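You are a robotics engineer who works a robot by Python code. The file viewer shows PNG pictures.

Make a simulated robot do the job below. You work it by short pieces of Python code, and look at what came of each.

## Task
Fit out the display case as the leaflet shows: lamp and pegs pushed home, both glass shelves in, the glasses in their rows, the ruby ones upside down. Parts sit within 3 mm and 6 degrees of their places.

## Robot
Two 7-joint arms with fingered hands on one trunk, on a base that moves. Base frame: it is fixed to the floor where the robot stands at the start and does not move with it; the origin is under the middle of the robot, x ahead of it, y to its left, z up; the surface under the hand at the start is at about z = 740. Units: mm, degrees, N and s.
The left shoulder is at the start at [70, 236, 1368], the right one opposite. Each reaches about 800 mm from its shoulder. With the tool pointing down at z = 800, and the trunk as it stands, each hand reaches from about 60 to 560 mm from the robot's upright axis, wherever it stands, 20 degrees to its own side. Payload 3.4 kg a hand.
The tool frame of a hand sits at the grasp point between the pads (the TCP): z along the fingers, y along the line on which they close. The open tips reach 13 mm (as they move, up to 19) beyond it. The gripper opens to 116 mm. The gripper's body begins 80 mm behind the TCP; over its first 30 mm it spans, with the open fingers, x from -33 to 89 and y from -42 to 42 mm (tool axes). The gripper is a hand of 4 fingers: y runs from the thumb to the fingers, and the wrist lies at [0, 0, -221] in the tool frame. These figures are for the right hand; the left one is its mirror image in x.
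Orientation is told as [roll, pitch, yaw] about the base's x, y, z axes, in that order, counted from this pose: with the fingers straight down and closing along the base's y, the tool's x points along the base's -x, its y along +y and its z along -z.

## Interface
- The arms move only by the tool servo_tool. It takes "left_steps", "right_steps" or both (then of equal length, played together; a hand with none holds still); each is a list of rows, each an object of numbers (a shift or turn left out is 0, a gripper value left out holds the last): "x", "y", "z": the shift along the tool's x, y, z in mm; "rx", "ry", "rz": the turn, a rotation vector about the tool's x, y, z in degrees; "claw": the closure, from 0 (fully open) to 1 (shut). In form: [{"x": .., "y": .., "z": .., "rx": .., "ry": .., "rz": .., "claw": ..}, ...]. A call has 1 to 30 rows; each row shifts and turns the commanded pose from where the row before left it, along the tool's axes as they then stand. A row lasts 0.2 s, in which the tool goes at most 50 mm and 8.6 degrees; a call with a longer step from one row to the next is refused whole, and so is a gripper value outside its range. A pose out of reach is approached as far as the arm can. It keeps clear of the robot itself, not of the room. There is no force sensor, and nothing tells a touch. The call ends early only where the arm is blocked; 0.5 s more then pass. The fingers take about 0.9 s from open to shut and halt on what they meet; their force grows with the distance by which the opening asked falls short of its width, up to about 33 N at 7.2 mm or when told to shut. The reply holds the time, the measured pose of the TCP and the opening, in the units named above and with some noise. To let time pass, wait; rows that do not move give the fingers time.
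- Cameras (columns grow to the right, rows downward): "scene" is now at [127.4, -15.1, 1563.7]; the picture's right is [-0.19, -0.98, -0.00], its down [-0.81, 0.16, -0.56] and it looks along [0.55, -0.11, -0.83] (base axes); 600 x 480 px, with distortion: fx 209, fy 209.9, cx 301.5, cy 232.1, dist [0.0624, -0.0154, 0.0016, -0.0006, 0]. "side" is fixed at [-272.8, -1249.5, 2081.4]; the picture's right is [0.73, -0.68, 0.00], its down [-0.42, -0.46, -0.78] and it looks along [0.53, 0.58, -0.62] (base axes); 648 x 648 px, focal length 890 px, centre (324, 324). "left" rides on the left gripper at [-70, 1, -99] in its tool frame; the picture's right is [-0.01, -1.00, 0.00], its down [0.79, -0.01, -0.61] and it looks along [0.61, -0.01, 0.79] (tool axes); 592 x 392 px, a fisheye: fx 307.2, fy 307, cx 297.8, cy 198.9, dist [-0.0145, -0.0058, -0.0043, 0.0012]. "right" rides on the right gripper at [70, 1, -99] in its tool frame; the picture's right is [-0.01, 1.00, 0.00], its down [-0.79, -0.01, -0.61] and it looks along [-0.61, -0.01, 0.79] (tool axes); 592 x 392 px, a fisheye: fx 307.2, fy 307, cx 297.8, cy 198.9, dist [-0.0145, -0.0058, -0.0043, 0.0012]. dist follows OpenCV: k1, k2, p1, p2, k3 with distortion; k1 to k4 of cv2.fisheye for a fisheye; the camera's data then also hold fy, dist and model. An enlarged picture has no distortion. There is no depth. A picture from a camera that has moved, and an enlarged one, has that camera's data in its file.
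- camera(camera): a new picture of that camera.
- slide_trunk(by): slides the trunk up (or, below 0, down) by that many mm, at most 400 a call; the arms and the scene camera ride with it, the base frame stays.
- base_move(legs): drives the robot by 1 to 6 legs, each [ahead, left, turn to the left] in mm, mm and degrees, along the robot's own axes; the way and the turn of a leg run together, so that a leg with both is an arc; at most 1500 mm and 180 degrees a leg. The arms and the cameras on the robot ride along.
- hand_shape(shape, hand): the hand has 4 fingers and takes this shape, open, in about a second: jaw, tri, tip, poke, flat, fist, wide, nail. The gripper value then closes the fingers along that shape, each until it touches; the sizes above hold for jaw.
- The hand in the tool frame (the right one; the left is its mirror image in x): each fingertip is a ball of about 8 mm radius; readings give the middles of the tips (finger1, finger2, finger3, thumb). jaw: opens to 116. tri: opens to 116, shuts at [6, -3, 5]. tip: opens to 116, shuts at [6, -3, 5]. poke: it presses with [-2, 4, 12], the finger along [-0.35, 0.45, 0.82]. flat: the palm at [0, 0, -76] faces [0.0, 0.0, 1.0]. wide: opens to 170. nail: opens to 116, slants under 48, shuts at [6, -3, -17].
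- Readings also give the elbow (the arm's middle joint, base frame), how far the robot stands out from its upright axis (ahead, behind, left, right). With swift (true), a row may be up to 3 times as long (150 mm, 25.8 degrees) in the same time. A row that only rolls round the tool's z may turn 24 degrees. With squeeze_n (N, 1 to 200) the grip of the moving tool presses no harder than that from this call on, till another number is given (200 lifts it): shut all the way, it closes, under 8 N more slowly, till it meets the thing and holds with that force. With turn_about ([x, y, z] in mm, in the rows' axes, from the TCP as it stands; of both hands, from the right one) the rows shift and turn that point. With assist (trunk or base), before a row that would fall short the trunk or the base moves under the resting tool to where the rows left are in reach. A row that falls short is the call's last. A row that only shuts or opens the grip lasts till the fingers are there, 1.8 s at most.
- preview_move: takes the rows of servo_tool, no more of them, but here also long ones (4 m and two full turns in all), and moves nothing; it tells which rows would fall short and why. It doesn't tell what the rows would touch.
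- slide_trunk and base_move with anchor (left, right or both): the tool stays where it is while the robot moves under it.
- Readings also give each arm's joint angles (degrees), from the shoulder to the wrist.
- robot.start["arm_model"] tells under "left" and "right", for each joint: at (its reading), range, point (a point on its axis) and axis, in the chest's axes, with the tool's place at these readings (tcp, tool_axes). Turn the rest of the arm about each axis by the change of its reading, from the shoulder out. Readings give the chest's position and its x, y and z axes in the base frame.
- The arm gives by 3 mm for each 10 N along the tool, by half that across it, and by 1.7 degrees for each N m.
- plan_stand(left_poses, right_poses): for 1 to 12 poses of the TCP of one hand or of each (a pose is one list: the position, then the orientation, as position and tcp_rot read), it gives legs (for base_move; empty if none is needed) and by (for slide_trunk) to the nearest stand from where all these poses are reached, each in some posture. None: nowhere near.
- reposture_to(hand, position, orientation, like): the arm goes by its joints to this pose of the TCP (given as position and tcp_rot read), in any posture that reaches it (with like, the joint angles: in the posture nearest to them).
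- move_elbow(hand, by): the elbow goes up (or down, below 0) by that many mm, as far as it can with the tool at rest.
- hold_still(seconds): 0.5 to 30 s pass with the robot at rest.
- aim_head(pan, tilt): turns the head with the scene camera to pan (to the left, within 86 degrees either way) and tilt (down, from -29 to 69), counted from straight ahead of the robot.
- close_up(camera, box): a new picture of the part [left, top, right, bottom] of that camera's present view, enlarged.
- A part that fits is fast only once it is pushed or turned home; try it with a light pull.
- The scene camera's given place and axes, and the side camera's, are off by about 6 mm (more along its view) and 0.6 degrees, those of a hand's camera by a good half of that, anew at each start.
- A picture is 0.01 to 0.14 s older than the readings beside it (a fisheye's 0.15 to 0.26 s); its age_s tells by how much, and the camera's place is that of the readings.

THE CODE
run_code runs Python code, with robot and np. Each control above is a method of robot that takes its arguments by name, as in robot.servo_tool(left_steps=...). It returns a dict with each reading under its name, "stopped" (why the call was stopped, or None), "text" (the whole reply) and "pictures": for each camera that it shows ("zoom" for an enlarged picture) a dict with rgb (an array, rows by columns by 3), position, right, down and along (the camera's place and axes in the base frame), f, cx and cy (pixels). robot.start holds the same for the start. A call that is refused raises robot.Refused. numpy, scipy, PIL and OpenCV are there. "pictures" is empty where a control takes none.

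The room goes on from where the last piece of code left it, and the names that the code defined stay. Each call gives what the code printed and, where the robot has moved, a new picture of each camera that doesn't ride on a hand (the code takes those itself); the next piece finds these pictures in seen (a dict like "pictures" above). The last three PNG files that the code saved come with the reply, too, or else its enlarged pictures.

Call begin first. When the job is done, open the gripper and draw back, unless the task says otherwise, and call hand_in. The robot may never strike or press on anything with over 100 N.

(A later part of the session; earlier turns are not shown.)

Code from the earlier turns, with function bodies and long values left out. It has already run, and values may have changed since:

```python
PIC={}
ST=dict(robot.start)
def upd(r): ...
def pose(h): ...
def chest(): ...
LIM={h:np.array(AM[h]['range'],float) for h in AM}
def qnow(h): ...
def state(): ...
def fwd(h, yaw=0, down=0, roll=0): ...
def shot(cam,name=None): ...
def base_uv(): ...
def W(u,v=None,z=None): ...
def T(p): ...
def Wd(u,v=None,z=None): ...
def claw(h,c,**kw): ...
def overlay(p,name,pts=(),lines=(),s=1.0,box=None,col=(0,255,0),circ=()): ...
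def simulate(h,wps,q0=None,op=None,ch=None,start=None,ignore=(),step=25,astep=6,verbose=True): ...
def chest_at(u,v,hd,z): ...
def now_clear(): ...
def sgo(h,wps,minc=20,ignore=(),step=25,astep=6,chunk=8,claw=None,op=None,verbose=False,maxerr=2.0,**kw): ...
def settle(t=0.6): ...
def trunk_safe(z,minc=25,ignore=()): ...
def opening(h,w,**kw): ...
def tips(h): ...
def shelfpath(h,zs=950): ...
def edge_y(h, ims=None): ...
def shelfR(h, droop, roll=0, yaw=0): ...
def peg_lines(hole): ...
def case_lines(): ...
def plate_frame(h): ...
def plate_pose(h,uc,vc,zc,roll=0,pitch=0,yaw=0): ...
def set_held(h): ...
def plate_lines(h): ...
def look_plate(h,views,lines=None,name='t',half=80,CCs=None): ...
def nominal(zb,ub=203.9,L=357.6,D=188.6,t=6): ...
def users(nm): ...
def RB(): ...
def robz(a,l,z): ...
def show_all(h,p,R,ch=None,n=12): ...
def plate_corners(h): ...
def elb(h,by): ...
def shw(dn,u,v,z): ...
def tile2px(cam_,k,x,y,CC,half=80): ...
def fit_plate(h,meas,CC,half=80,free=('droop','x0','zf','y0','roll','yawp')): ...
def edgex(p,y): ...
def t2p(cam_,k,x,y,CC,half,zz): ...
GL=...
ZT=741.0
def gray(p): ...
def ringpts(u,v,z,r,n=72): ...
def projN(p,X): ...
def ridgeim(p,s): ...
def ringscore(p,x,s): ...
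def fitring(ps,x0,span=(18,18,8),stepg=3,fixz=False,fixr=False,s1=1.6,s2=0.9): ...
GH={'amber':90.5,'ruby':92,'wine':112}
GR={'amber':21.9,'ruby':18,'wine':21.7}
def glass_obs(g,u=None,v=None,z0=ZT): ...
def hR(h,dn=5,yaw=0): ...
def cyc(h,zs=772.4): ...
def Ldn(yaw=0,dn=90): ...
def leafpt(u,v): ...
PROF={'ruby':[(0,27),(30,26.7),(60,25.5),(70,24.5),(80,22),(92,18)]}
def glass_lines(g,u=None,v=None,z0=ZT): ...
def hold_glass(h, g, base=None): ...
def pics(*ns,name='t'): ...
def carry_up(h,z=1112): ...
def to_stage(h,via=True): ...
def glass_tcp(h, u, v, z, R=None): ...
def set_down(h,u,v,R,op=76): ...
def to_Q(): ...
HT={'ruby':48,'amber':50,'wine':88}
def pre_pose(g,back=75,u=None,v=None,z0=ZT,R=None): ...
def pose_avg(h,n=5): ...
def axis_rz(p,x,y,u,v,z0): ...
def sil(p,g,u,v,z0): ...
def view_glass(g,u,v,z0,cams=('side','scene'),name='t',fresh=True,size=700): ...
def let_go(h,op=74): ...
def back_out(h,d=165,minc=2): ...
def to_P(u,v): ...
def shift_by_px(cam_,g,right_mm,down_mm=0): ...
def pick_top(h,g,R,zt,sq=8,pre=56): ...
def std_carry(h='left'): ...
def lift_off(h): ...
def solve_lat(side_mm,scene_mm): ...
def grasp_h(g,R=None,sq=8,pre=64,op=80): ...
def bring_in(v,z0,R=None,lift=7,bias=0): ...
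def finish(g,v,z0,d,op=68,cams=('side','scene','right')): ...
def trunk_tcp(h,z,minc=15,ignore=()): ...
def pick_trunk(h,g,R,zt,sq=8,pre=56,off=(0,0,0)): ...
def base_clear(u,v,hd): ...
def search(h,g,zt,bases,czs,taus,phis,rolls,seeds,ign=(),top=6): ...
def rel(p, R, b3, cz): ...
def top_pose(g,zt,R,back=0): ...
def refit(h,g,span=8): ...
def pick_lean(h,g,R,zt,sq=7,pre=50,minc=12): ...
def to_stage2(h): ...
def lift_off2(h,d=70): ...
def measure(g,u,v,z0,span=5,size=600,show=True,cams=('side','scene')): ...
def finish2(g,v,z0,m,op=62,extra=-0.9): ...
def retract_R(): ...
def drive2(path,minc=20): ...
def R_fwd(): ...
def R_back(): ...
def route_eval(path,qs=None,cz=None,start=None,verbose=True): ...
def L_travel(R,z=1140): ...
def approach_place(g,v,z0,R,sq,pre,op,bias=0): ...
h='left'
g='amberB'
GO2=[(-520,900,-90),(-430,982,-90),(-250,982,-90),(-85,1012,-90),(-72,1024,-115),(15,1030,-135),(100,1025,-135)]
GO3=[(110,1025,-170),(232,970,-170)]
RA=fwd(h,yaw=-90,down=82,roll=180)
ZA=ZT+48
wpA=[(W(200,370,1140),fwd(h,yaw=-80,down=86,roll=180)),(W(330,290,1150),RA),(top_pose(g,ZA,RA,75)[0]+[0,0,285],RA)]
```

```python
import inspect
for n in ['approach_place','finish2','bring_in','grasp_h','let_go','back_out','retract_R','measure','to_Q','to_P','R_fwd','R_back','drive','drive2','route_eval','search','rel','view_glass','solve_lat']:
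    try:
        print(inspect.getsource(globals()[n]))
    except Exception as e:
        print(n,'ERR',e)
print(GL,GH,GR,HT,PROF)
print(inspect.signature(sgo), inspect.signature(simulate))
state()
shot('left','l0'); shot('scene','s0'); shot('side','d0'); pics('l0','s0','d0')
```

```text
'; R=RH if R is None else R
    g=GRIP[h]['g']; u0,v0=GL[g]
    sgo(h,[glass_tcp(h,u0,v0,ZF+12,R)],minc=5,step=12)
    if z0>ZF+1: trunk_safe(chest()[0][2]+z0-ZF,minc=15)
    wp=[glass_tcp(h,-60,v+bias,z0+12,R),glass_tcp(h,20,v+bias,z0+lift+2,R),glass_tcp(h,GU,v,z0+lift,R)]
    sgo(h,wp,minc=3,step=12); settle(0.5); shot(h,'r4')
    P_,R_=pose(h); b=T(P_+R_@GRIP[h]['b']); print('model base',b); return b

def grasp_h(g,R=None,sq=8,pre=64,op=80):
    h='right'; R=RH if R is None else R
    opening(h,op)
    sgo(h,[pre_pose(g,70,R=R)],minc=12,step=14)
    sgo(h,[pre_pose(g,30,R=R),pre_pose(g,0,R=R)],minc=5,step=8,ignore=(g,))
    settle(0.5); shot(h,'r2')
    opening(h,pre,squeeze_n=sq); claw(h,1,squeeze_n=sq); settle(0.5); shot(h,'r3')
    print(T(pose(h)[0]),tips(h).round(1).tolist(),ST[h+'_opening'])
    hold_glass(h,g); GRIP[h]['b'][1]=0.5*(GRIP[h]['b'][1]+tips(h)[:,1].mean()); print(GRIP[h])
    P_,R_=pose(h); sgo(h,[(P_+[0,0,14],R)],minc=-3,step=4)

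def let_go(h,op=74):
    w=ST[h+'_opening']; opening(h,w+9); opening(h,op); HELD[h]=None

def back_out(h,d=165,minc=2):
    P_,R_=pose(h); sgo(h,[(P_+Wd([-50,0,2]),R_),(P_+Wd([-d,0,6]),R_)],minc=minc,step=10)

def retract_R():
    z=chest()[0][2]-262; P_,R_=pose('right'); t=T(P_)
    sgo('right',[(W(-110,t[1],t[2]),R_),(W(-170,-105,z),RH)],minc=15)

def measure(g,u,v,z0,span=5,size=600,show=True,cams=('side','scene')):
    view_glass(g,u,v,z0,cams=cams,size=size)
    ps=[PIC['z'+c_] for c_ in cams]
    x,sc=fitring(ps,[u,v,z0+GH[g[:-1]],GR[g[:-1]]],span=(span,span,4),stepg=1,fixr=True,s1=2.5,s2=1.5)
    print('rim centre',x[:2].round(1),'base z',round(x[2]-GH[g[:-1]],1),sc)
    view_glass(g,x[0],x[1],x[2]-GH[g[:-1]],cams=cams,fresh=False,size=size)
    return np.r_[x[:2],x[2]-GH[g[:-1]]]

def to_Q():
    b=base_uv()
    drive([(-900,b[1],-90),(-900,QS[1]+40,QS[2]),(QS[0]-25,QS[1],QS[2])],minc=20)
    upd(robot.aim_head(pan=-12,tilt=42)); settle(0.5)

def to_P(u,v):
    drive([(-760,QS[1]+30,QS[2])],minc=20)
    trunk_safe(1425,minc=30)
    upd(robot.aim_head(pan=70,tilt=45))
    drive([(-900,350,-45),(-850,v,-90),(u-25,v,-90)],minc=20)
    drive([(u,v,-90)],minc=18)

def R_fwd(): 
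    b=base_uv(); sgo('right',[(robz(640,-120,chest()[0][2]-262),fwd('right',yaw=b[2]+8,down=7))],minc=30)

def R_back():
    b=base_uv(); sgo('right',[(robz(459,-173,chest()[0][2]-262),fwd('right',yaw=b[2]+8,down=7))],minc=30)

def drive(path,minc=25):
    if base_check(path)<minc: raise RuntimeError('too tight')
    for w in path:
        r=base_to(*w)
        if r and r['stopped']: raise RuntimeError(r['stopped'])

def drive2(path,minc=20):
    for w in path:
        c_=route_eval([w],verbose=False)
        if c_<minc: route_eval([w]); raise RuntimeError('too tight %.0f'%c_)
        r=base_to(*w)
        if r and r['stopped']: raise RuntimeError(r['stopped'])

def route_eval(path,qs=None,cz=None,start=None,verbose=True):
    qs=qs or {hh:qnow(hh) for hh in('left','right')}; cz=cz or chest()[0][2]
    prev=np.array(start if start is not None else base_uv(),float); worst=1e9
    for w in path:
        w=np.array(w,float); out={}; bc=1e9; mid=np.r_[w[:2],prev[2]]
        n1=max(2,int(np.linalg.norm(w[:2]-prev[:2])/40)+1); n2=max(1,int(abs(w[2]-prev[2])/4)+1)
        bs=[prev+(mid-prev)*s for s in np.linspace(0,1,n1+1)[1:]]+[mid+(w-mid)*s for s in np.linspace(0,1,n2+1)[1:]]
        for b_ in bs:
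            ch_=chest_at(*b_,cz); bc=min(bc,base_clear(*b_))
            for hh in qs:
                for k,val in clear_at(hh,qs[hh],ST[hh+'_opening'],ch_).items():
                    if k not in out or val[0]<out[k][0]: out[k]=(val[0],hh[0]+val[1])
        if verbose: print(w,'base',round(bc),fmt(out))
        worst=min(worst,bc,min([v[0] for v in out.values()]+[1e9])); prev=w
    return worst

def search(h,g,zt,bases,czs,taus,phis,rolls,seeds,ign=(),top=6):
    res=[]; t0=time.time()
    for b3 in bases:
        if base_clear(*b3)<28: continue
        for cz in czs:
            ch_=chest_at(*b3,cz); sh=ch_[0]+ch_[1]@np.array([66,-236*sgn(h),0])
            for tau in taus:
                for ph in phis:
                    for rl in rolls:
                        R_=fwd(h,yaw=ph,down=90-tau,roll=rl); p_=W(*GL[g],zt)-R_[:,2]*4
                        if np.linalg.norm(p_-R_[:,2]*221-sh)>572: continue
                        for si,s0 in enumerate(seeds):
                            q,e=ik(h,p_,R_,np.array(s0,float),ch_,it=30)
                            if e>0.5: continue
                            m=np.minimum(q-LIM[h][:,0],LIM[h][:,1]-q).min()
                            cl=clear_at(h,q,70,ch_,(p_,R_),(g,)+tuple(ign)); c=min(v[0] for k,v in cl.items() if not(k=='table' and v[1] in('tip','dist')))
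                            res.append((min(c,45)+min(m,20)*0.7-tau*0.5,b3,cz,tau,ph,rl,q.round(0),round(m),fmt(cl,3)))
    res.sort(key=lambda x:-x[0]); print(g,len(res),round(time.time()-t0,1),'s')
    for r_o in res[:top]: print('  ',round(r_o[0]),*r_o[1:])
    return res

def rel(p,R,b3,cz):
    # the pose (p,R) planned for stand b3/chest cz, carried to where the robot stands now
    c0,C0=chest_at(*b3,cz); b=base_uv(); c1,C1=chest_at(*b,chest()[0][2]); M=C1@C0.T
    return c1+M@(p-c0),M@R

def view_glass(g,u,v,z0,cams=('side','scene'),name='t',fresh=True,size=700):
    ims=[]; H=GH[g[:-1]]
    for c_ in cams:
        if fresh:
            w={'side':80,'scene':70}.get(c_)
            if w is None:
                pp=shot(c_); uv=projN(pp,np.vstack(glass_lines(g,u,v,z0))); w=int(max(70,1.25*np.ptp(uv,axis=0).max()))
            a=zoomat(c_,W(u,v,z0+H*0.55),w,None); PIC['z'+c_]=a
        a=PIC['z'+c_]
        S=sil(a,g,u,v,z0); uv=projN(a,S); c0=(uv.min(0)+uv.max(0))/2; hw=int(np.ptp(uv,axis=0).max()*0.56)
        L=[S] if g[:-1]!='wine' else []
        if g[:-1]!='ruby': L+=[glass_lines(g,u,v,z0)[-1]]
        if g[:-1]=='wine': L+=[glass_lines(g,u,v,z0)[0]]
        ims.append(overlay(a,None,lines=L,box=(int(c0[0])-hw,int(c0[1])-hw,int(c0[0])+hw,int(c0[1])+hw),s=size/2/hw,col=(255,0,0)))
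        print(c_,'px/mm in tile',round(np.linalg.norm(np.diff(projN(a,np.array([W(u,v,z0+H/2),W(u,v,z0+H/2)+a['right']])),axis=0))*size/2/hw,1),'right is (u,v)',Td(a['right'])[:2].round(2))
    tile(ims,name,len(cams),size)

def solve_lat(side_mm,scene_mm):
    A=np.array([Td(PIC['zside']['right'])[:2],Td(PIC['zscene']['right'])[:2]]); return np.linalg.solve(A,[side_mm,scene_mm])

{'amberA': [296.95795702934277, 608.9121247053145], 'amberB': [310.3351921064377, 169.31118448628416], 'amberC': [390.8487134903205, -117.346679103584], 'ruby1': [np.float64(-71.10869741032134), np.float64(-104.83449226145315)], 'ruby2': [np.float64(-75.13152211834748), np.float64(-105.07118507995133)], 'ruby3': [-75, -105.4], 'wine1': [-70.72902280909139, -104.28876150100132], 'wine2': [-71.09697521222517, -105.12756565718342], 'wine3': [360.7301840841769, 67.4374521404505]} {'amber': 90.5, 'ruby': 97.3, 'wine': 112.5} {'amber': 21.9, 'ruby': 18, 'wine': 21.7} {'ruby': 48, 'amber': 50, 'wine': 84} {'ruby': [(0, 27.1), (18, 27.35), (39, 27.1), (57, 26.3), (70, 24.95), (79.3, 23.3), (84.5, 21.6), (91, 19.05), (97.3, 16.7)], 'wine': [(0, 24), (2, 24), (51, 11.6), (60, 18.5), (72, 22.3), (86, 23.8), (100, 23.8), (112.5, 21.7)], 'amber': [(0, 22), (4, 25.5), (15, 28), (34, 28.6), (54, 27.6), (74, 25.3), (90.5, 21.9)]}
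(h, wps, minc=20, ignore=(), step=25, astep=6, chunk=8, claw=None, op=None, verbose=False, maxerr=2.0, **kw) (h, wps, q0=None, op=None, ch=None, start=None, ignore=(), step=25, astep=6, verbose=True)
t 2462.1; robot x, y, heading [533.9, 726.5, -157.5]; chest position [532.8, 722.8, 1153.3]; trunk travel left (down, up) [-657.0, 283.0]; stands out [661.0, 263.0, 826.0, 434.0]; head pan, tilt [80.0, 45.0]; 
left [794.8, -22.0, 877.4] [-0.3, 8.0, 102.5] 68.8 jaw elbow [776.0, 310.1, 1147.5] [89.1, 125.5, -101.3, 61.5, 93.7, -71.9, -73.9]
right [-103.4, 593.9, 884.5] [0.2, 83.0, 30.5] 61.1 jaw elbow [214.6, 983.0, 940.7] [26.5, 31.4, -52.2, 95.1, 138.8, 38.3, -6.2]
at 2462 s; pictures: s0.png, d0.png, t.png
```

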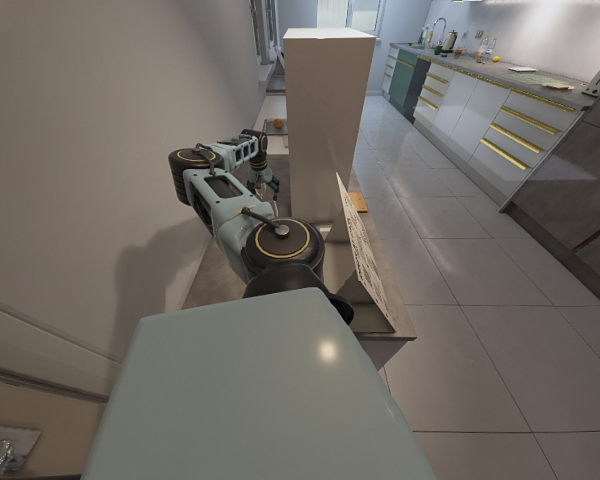

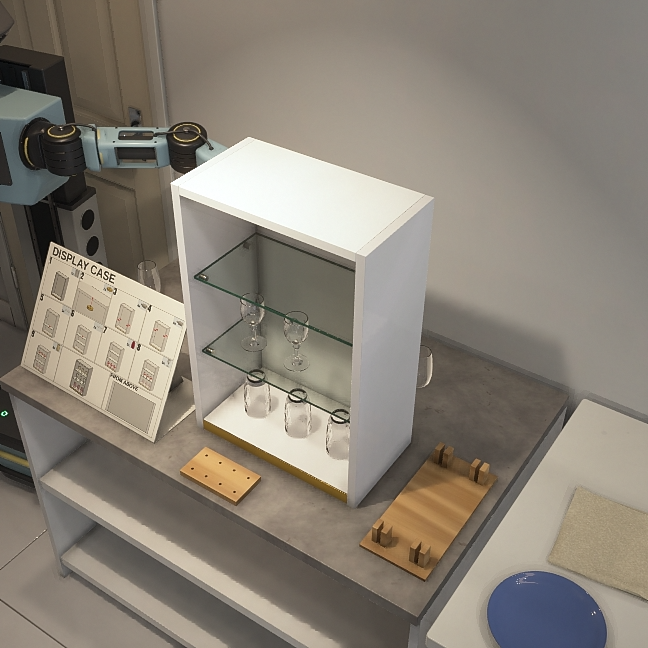

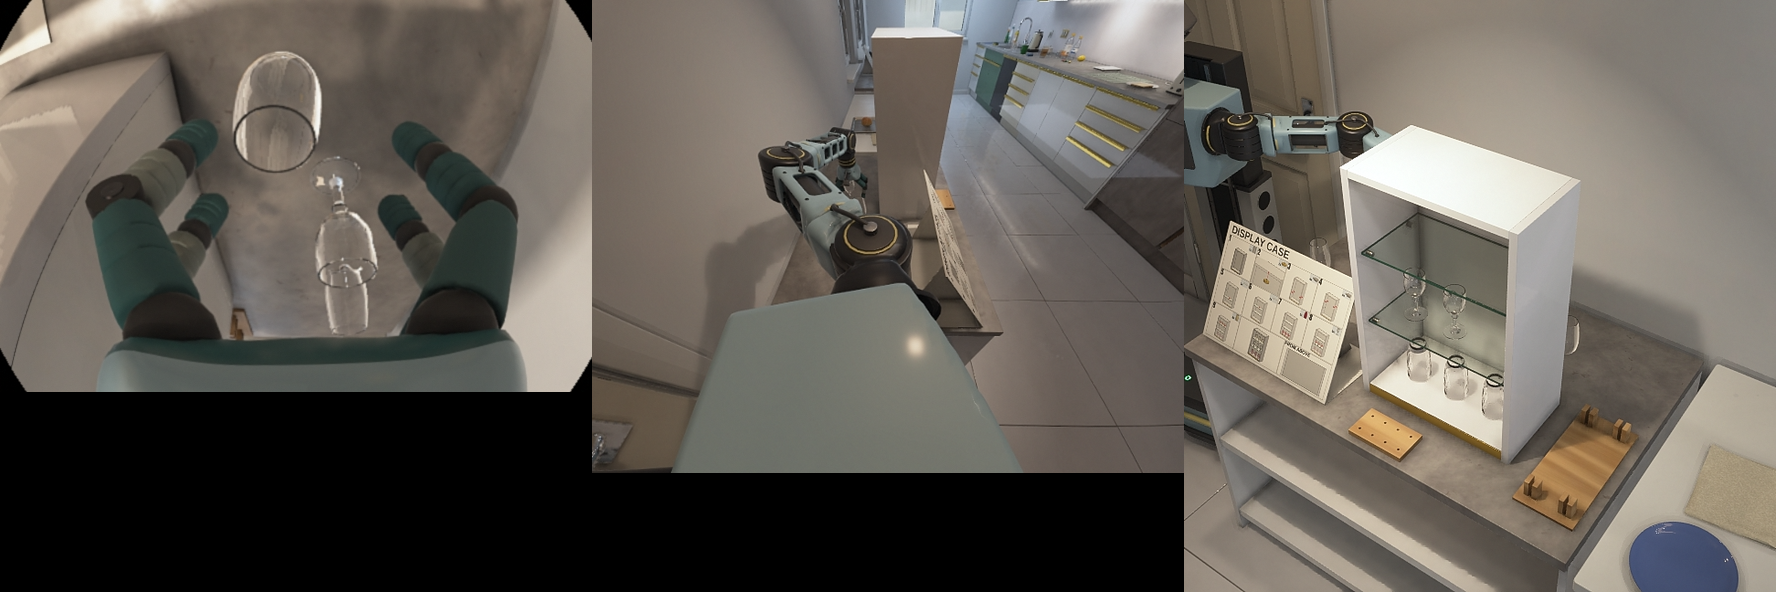

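```python
h='left'; g='amberB'
print(T(pose(h)[0]))
opening(h,78)
ZA=ZT+43
_=simulate(h,[top_pose(g,ZA,RA,45)],op=78,step=10)
_=simulate(h,[top_pose(g,ZA,RA,45),top_pose(g,ZA,RA,0)],op=78,step=10,ignore=(g,))
```

```text
[324.7 182.4 877.4]
  sim [310.3 176.1 832.5] ikerr 0.0 dq 2 [  95.  121. -112.   57.   95.  -66.  -73.] elb [ 363.  496. 1132.] | amberB/tip 9, caseB/knuckle 25, caseL/knuckle 25, wine3/tip 55
  sim [310.3 176.1 832.5] ikerr 0.0 dq 2 [  95.  121. -112.   57.   95.  -66.  -73.] elb [ 363.  496. 1132.] | caseB/knuckle 25, caseL/knuckle 25, wine3/tip 55, shelf1/knuckle 57
  sim [310.3 169.9 788. ] ikerr 0.0 dq 3 [ 105.  116. -126.   48.   99.  -61.  -77.] elb [ 342.  486. 1111.] | caseL/knuckle 25, caseB/knuckle 25, table/tip 30, caseF/tip 38
at 2463 s; pictures: scene, side
```

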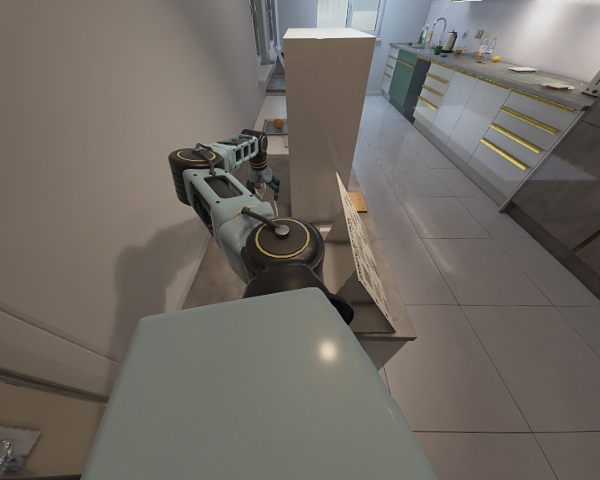

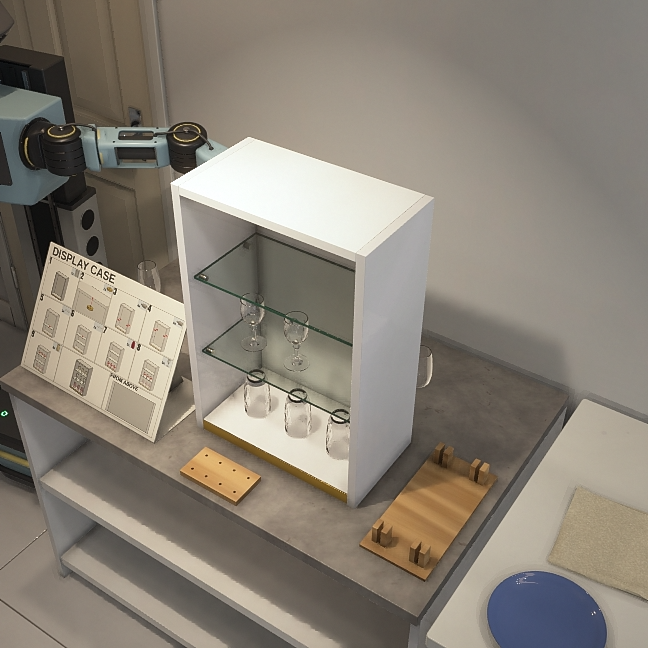

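```python
sgo(h,[top_pose(g,ZA,RA,80)],minc=12,step=8)
refit(h,g,6)
sgo(h,[top_pose(g,ZA,RA,45)],minc=5,step=8)
refit(h,g,5)
p=PIC['l3']; overlay(p,'t',lines=glass_lines(g,*GL[g],ZT),s=2)
```

```text
left at [310.6 181.6 868.1] err [0.3 0.6 0.9] [-0.1  0.2  0. ] op 76.7 elb [ 372.  509. 1147.] q [  90.  124. -103.   62.   94.  -71.  -72.] | caseB/knuckle 25, caseL/knuckle 26, amberB/tip 29
fit [310.7 171.2 831.5  21.9] [0.197]
left at [311.4 178.1 832.3] err [ 0.7  0.  -0.2] [ 0.1 -0.3 -0.2] op 76.7 elb [ 359.  501. 1133.] q [  95.  121. -112.   57.   95.  -66.  -74.] | amberB/tip 10, caseB/knuckle 25, caseL/knuckle 26
fit [310.1 169.5 831.5  21.9] [0.198]
at 2466 s; pictures: scene, side, l3.png, t.png
```

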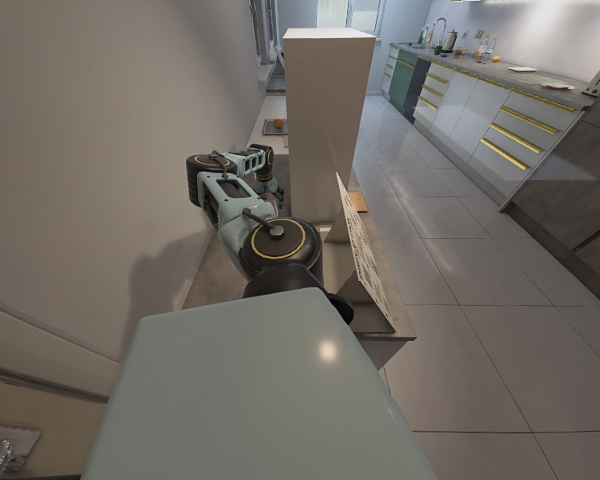

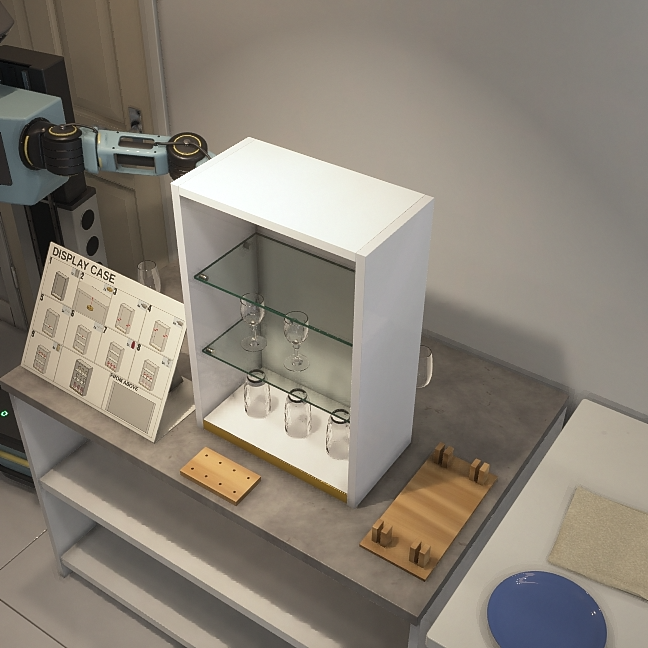

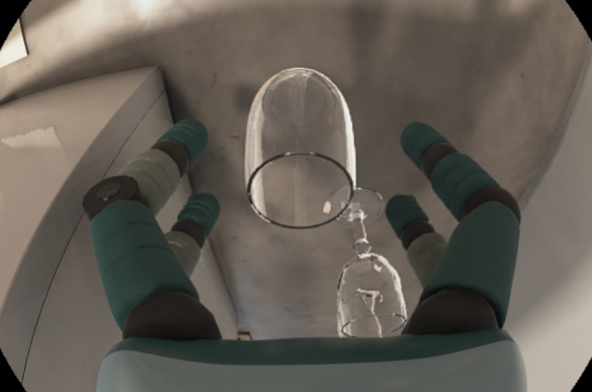

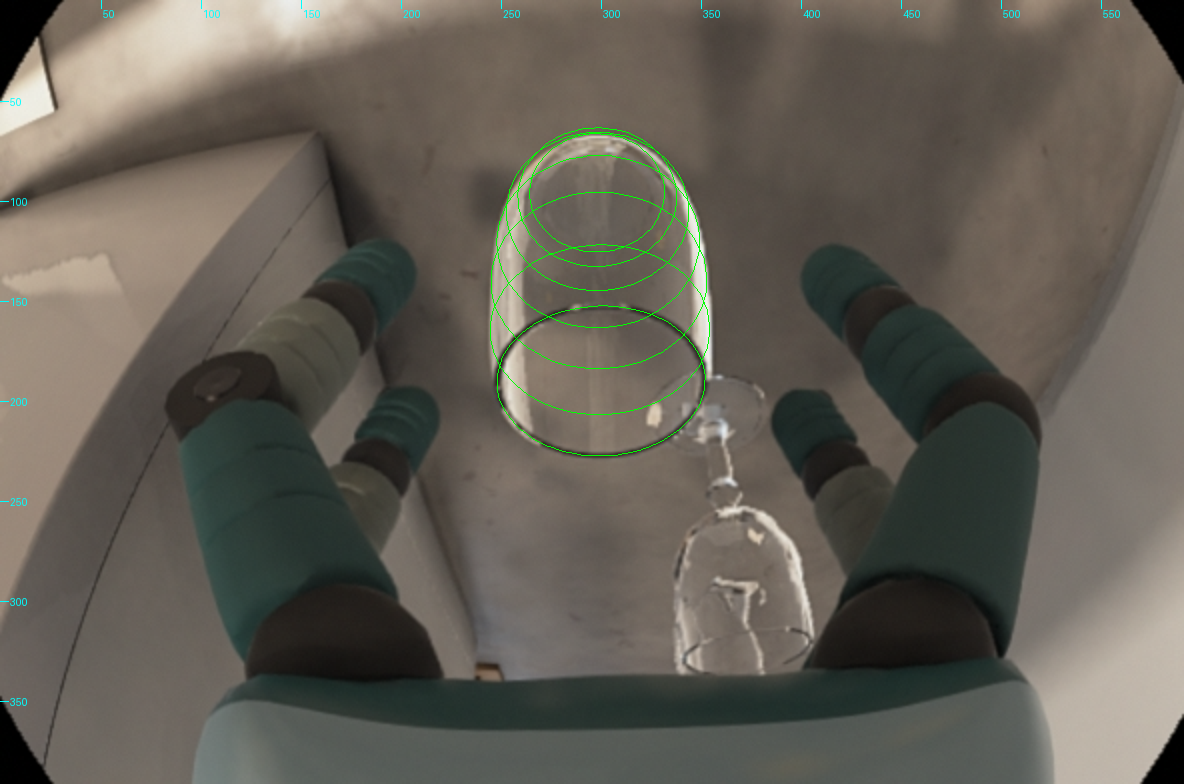

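```python
sgo(h,[top_pose(g,ZA,RA,0)],minc=12,step=7,ignore=(g,))
settle(0.5); shot(h,'l4')
opening(h,58,squeeze_n=8); claw(h,1,squeeze_n=8); settle(0.5)
print(T(pose(h)[0]),tips(h).round(1).tolist(),ST[h+'_opening']); shot(h,'l5')
hold_glass(h,g); P_,R_=pose(h)
sgo(h,[(P_+[0,0,16],RA)],minc=-3,step=4)
settle(0.5); shot(h,'l6'); print(ST[h+'_opening']); pics('l4','l5','l6')
```

```text
left at [308.7 170.7 787.8] err [-1.4  0.6 -0.2] [ 0.2  0.1 -0.1] op 76.7 elb [ 336.  490. 1110.] q [ 105.  116. -125.   47.   99.  -62.  -78.] | caseB/knuckle 23, caseL/knuckle 23, table/tip 30
[308.6 170.8 787.8] [[-18.8, 28.1, 4.7], [18.8, 27.4, 4.2], [18.6, -25.7, 5.4], [-18.3, -28.2, 4.9]] 40.0
left at [308.8 170.6 803.5] err [ 0.2 -0.2 -0.3] [-0.2  0.1  0.4] op 40.0 elb [ 344.  490. 1119.] q [ 101.  118. -120.   51.   97.  -63.  -76.] | table/HELD 15, caseL/knuckle 29, caseB/knuckle 29
40.0
at 2474 s; pictures: scene, side, l5.png, l6.png, t.png
```

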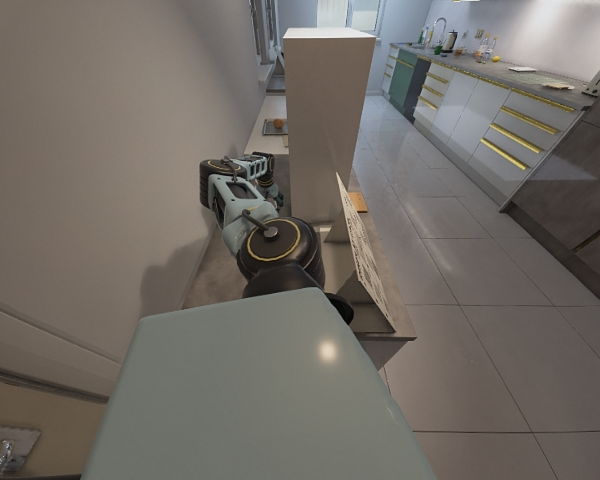

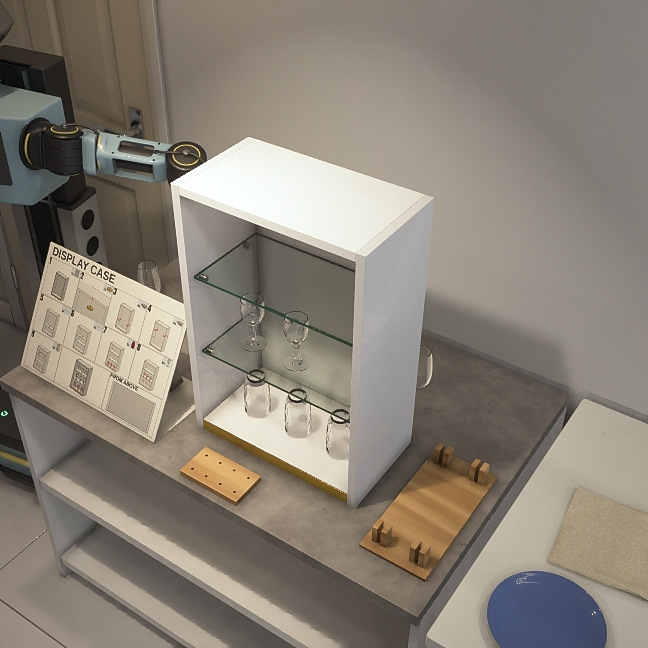

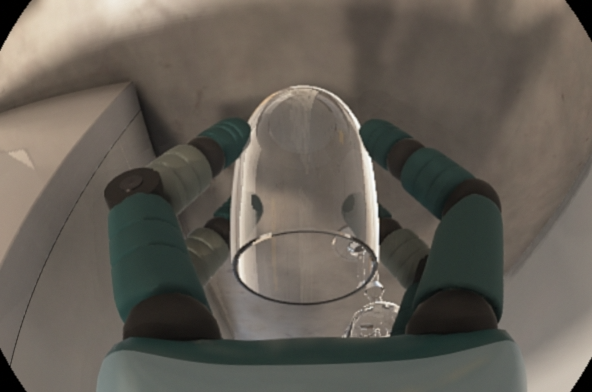

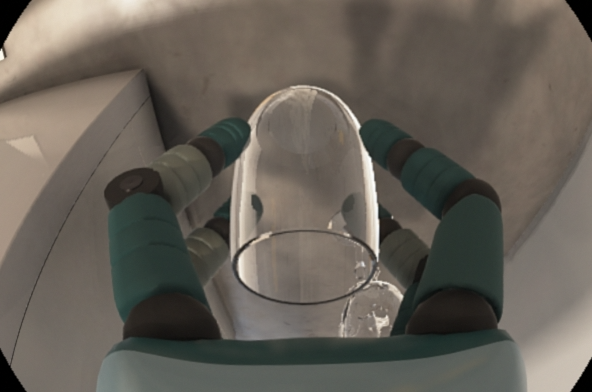

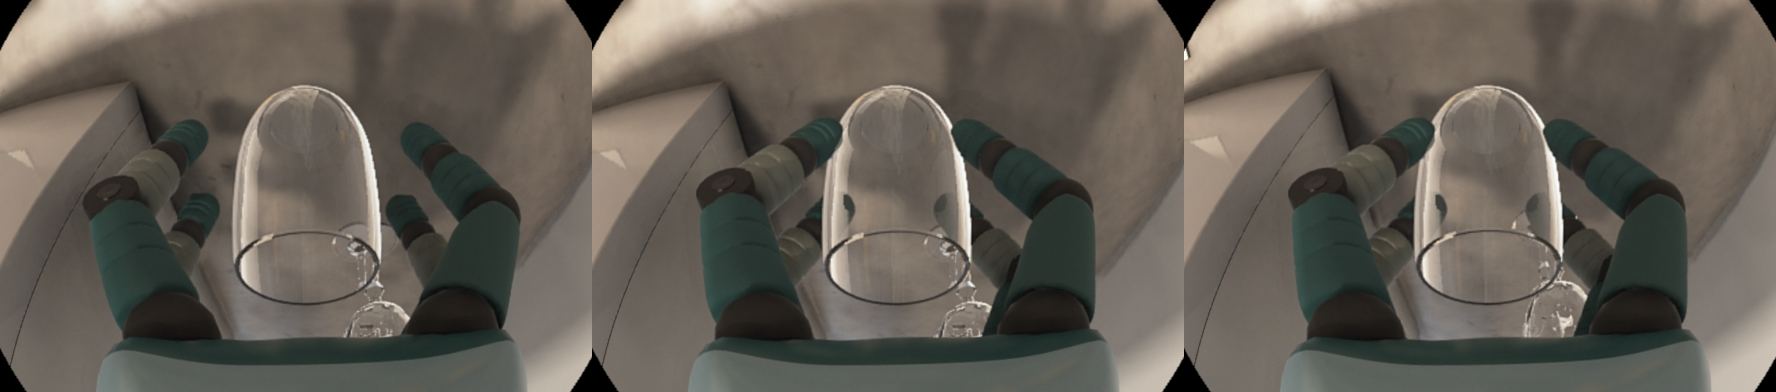

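```python
for (tu,tv) in [(300,420),(300,380),(320,400)]:
    wp=[glass_tcp(h,320,190,ZT+25,RA),glass_tcp(h,335,280,ZT+25,RA),glass_tcp(h,tu,tv,ZT+14,RA),glass_tcp(h,tu,tv,ZT,RA)]
    _=simulate(h,wp,step=12)
print(LIM['left'])
```

```text
sim [318.5 191.3 812.8] ikerr 0.0 dq 4 [  95.  124. -115.   61.   95.  -63.  -72.] elb [ 375.  505. 1128.] | table/HELD 18, caseL/knuckle 32, caseB/knuckle 32, wine3/dist 57
  sim [333.5 281.3 812.8] ikerr 0.0 dq 5 [  86.  142. -112.   91.   89.  -59.  -61.] elb [ 437.  571. 1155.] | table/HELD 24, caseL/knuckle 41, caseB/knuckle 41, wall/elbow 43
  sim [298.5 421.3 801.8] ikerr 0.0 dq 5 [  46.  144. -116.  126.   82.  -24.  -27.] elb [ 392.  569. 1287.] | table/HELD 13, wall/elbow 39, amberA/cam 78
  sim [298.5 421.3 787.8] ikerr 0.0 dq 2 [  47.  141. -118.  125.   78.  -23.  -24.] elb [ 392.  560. 1276.] | table/HELD -1, amberA/cam 69
  sim [318.5 191.3 812.8] ikerr 0.0 dq 4 [  95.  124. -115.   61.   95.  -63.  -72.] elb [ 375.  505. 1128.] | table/HELD 18, caseL/knuckle 32, caseB/knuckle 32, wine3/dist 57
  sim [333.5 281.3 812.8] ikerr 0.0 dq 5 [  86.  142. -112.   91.   89.  -59.  -61.] elb [ 437.  571. 1155.] | table/HELD 24, caseL/knuckle 41, caseB/knuckle 41, wall/elbow 43
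  sim [298.5 381.3 801.8] ikerr 0.0 dq 5 [  58.  144. -115.  117.   88.  -35.  -38.] elb [ 416.  573. 1252.] | table/HELD 13, wall/elbow 39
  sim [298.5 381.3 787.8] ikerr 0.0 dq 1 [  59.  142. -117.  116.   86.  -33.  -36.] elb [ 413.  565. 1245.] | table/HELD -1, wall/elbow 65
  sim [318.5 191.3 812.8] ikerr 0.0 dq 4 [  95.  124. -115.   61.   95.  -63.  -72.] elb [ 375.  505. 1128.] | table/HELD 18, caseL/knuckle 32, caseB/knuckle 32, wine3/dist 57
  sim [333.5 281.3 812.8] ikerr 0.0 dq 5 [  86.  142. -112.   91.   89.  -59.  -61.] elb [ 437.  571. 1155.] | table/HELD 24, caseL/knuckle 41, caseB/knuckle 41, wall/elbow 43
  sim [318.5 401.3 801.8] ikerr 0.0 dq 5 [  48.  144. -117.  120.   92.  -24.  -40.] elb [ 396.  569. 1282.] | table/HELD 13, wall/elbow 39
  sim [318.5 401.3 787.8] ikerr 0.0 dq 2 [  48.  141. -119.  119.   89.  -22.  -37.] elb [ 393.  559. 1274.] | table/HELD -1
[[ -66.  170.]
 [ -23.  147.]
 [-147.  147.]
 [   2.  144.]
 [-164.  164.]
 [-115.  115.]
 [-172.  172.]]
at 2474 s; pictures: none, as the robot has not moved
```

```python
b=base_uv()
r1=simulate(h,[glass_tcp(h,320,190,ZT+25,RA),glass_tcp(h,325,250,ZT+25,RA)],step=12)
print(type(r1), r1 if not isinstance(r1,tuple) else [type(x) for x in r1])
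```

```text
sim [318.5 191.3 812.8] ikerr 0.0 dq 4 [  95.  124. -115.   61.   95.  -63.  -72.] elb [ 375.  505. 1128.] | table/HELD 18, caseL/knuckle 32, caseB/knuckle 32, wine3/dist 57
  sim [323.5 251.3 812.8] ikerr 0.0 dq 4 [  88.  136. -112.   83.   90.  -60.  -63.] elb [ 420.  547. 1147.] | table/HELD 24, caseL/knuckle 40, caseB/knuckle 40, wall/elbow 60
<class 'tuple'> [<class 'float'>, <class 'numpy.float64'>, <class 'numpy.ndarray'>, <class 'dict'>]
at 2474 s; pictures: none, as the robot has not moved
```

```python
q1=r1[2]; p1,Rr1=glass_tcp(h,325,250,ZT+25,RA); cz0=chest()[0][2]
for dz in (50,90,130):
    print('dz',dz)
    ch_=chest_at(*b,cz0+dz)
    wp=[glass_tcp(h,320,340,ZT+25+dz*0.6,RA),glass_tcp(h,300,420,ZT+25,RA),glass_tcp(h,300,420,ZT,RA)]
    _=simulate(h,wp,q0=q1,ch=ch_,start=(p1+[0,0,dz],Rr1),step=12)
```

```text
dz 50
  sim [318.5 341.3 842.8] ikerr 0.0 dq 5 [  73.  144. -117.  105.   89.  -44.  -50.] elb [ 434.  580. 1252.] | wall/elbow 40, table/HELD 54, caseL/knuckle 63, caseB/knuckle 63
  sim [298.5 421.3 812.8] ikerr 0.0 dq 3 [  65.  144. -125.  121.   71.  -33.  -27.] elb [ 428.  580. 1276.] | table/HELD 24, wall/elbow 47
  sim [298.5 421.3 787.8] ikerr 0.0 dq 2 [  69.  141. -130.  118.   67.  -32.  -23.] elb [ 426.  570. 1258.] | table/HELD -1, wall/elbow 52, amberA/cam 69
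dz 90
  sim [318.5 341.3 866.8] ikerr 0.0 dq 3 [  78.  144. -120.  104.   85.  -46.  -49.] elb [ 438.  581. 1272.] | wall/elbow 40, caseL/knuckle 62, caseB/knuckle 62, table/HELD 78
  sim [298.5 421.3 812.8] ikerr 0.0 dq 3 [  78.  144. -133.  115.   64.  -37.  -27.] elb [ 442.  585. 1266.] | table/HELD 24, wall/elbow 38
  sim [298.5 421.3 787.8] ikerr 0.0 dq 2 [  83.  142. -138.  112.   61.  -35.  -25.] elb [ 438.  577. 1248.] | table/HELD -1, wall/elbow 40, amberA/cam 69
dz 130
  sim [318.5 341.3 890.8] ikerr 0.0 dq 3 [  83.  144. -122.  102.   82.  -47.  -49.] elb [ 441.  582. 1294.] | wall/elbow 39, caseL/knuckle 62, caseB/knuckle 62
  sim [298.5 421.3 812.8] ikerr 0.0 dq 3 [  89.  144. -141.  109.   59.  -38.  -28.] elb [ 443.  588. 1264.] | table/HELD 24, wall/elbow 37
  sim [298.5 421.3 787.8] ikerr 4.9 dq 3 [  95.  144. -144.  104.   58.  -39.  -31.] elb [ 441.  588. 1241.] | table/HELD -1, wall/elbow 38, amberA/cam 69
at 2474 s; pictures: none, as the robot has not moved
```

```python
sgo(h,[glass_tcp(h,318,190,ZT+25,RA),glass_tcp(h,315,250,ZT+25,RA)],minc=12,step=10)
sgo(h,[glass_tcp(h,305,300,ZT+22,RA)],minc=12,step=10)
now_clear()
```

```text
left at [314.3 250.4 814.2] err [ 0.7 -0.9  1.4] [ 0.1 -0.1 -0. ] op 39.9 elb [ 413.  547. 1151.] q [  88.  136. -112.   83.   90.  -60.  -62.] | table/HELD 25, caseL/knuckle 48, caseB/knuckle 48
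left at [304.9 302.4 808.8] err [ 1.4  1.1 -1. ] [ 0.1 -0.1  0.2] op 39.9 elb [ 427.  564. 1178.] q [  80.  142. -113.   98.   89.  -54.  -53.] | table/HELD 20, wall/elbow 47
left table/HELD 20, wall/elbow 47, caseL/knuckle 85, caseB/knuckle 86
right
at 2478 s; pictures: scene, side
```

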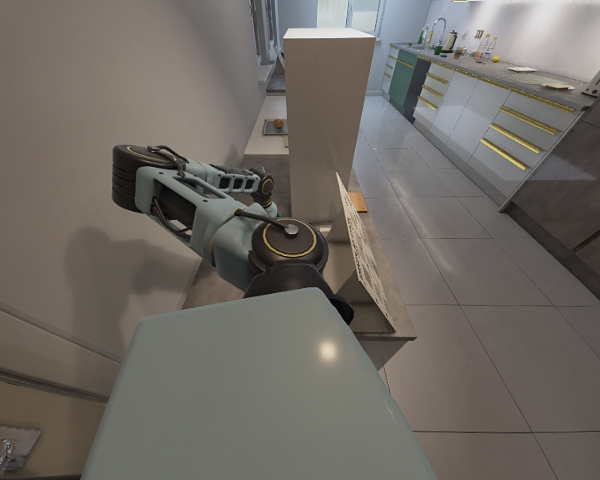

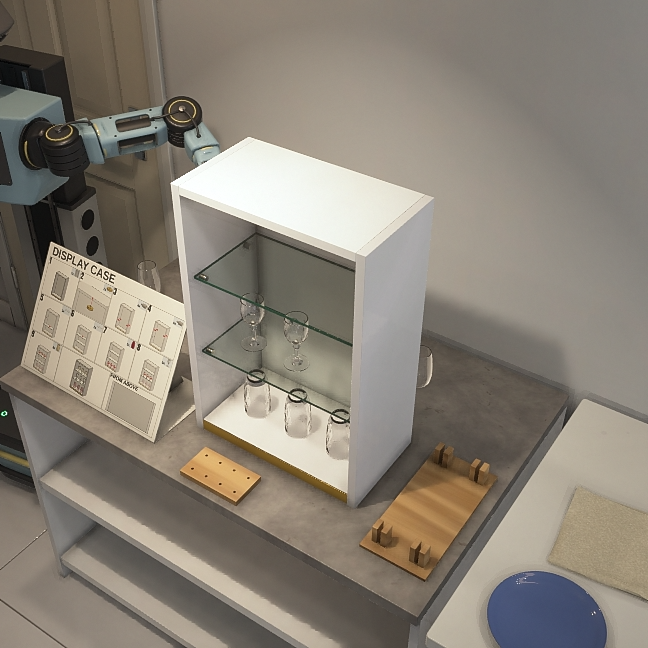

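```python
sgo(h,[glass_tcp(h,290,350,ZT+20,RA)],minc=12,step=10)
sgo(h,[glass_tcp(h,275,400,ZT+14,RA)],minc=10,step=10)
now_clear()
```

```text
left at [287.8 349.8 808.5] err [-0.7 -1.5  0.7] [-0.2  0.2 -0.5] op 39.8 elb [ 418.  571. 1230.] q [  63.  143. -112.  112.   92.  -41.  -44.] | table/HELD 20
left at [273.3 401.1 801.1] err [-0.3 -0.1 -0.7] [-0.1  0.1  0.1] op 39.8 elb [ 386.  559. 1276.] q [  48.  141. -112.  123.   85.  -28.  -28.] | table/HELD 12
left table/HELD 12, wall/elbow 91, amberA/cam 95, leafstand/knuckle 107
right
at 2481 s; pictures: scene, side
```

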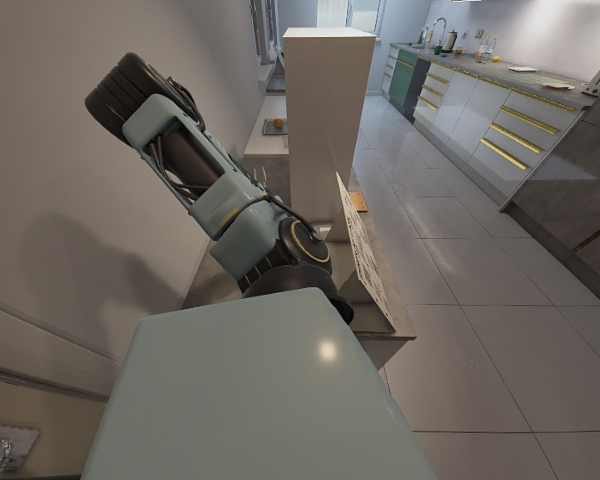

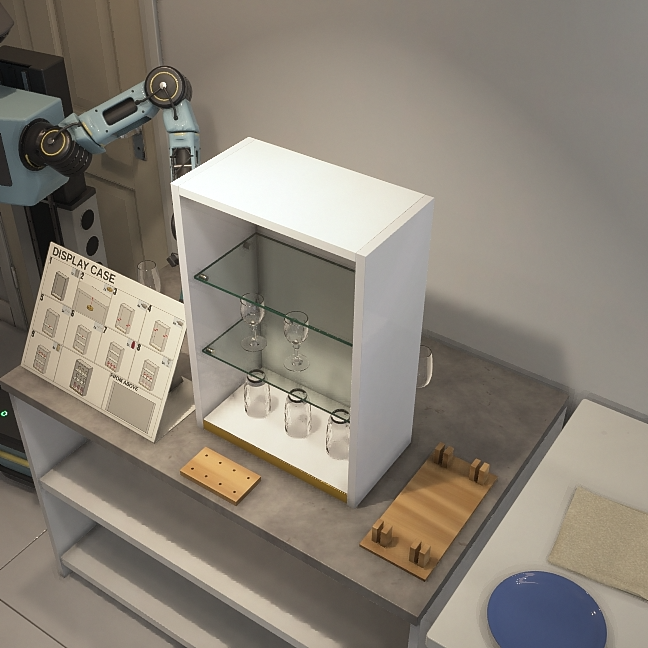

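```python
set_down(h,275,400,RA,op=78)
P_,R_=pose(h)
_=simulate(h,[(P_-R_[:,2]*75,R_)],step=10)
pics('d0','d1',name='t0')
```

```text
left at [273.1 400.7 799. ] err [-0.5 -0.6 -0.8] [-0.1  0.2  0. ] op 39.7 elb [ 378.  558. 1279.] q [  46.  140. -112.  123.   86.  -26.  -28.] | table/HELD 10
left at [273.  402.7 788.3] err [-0.5  1.5  1.2] [ 0.1 -0.5  0. ] op 39.7 elb [ 374.  546. 1274.] q [  46.  138. -113.  122.   82.  -25.  -24.] | table/HELD -1
base [274.8 401.6 741.5]
  sim [273.3 412.3 862.5] ikerr 58.3 dq 37 [  7. 144. -95. 127. 161. -11. -86.] elb [ 265.  546. 1353.] | amberB/tip 10, table/tip 39
at 2486 s; pictures: scene, side, d0.png, d1.png, t0.png
```

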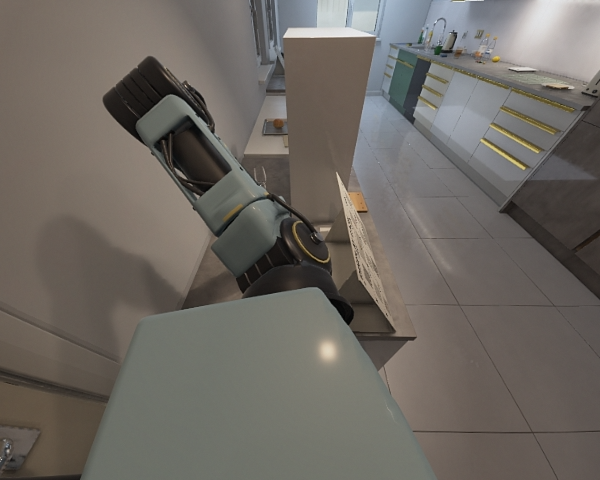

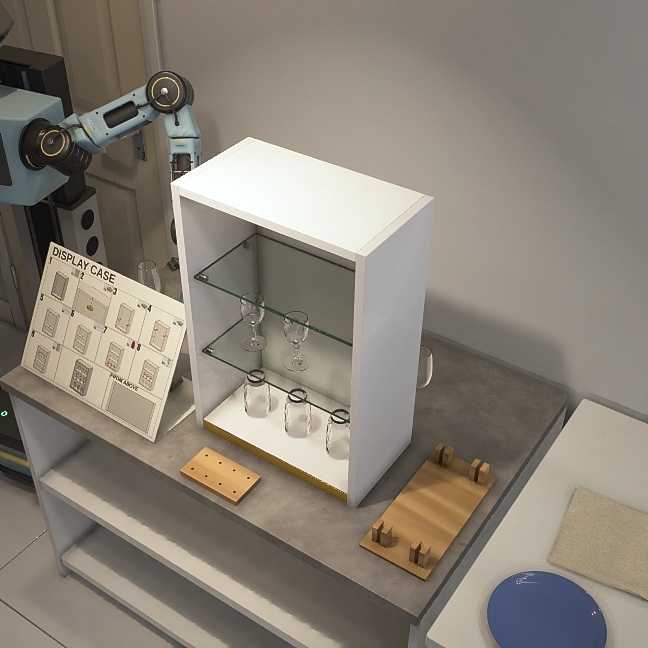

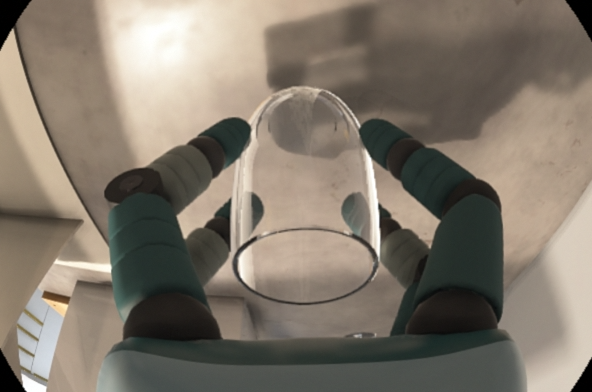

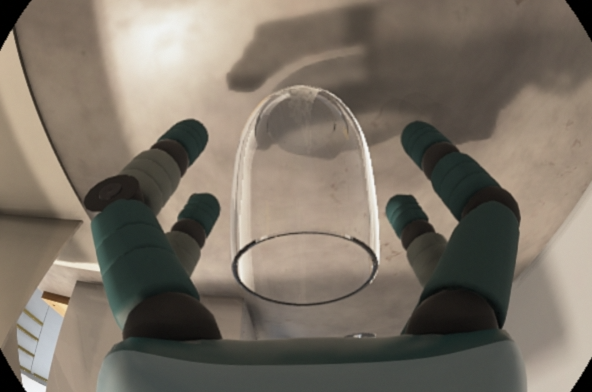

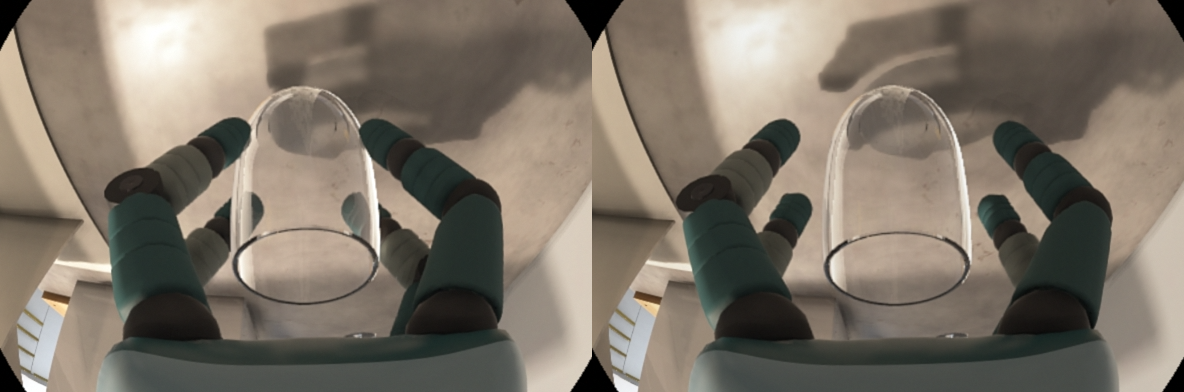

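```python
trunk_safe(chest()[0][2]+95,minc=6)
settle(0.5); refit(h,'amberB',6)
g='wine3'; ZW=ZT+80
RW3=fwd('left',yaw=-78,down=60,roll=180)
print(T(pose(h)[0]),chest()[0][2],qnow(h))
Rm=fwd('left',yaw=-84,down=70,roll=180)
_=simulate(h,[(W(300,310,885),RA),(W(335,215,915),Rm),top_pose(g,ZW,RW3,110)],step=12)
```

```text
trunk: amberB/lprox 9, table/ltip 30
chest z 1246.5
fit [274.1 402.4 831.5  21.9] [0.291]
[274.2 402.  883.4] 1246.2 [  44.8  137.7 -112.3  122.    82.9  -24.6  -23.9]
  sim [300. 310. 885.] ikerr 0.0 dq 4 [  56.  132. -114.   99.  106.  -34.  -53.] elb [ 383.  529. 1329.] | amberB/tip 37
  sim [335. 215. 915.] ikerr 0.0 dq 2 [  58.  130. -113.   85.  106.  -30.  -53.] elb [ 379.  520. 1316.] | caseL/knuckle 49, caseB/knuckle 49, amberB/tip 67, shelf1/knuckle 69
  sim [348.9 123.2 919.7] ikerr 0.0 dq 3 [  64.  117. -118.   63.  107.  -27.  -51.] elb [ 344.  487. 1277.] | caseL/knuckle 51, caseB/knuckle 51, shelf1/knuckle 67, wine3/tip 70
at 2489 s; pictures: scene, side, l3.png
```

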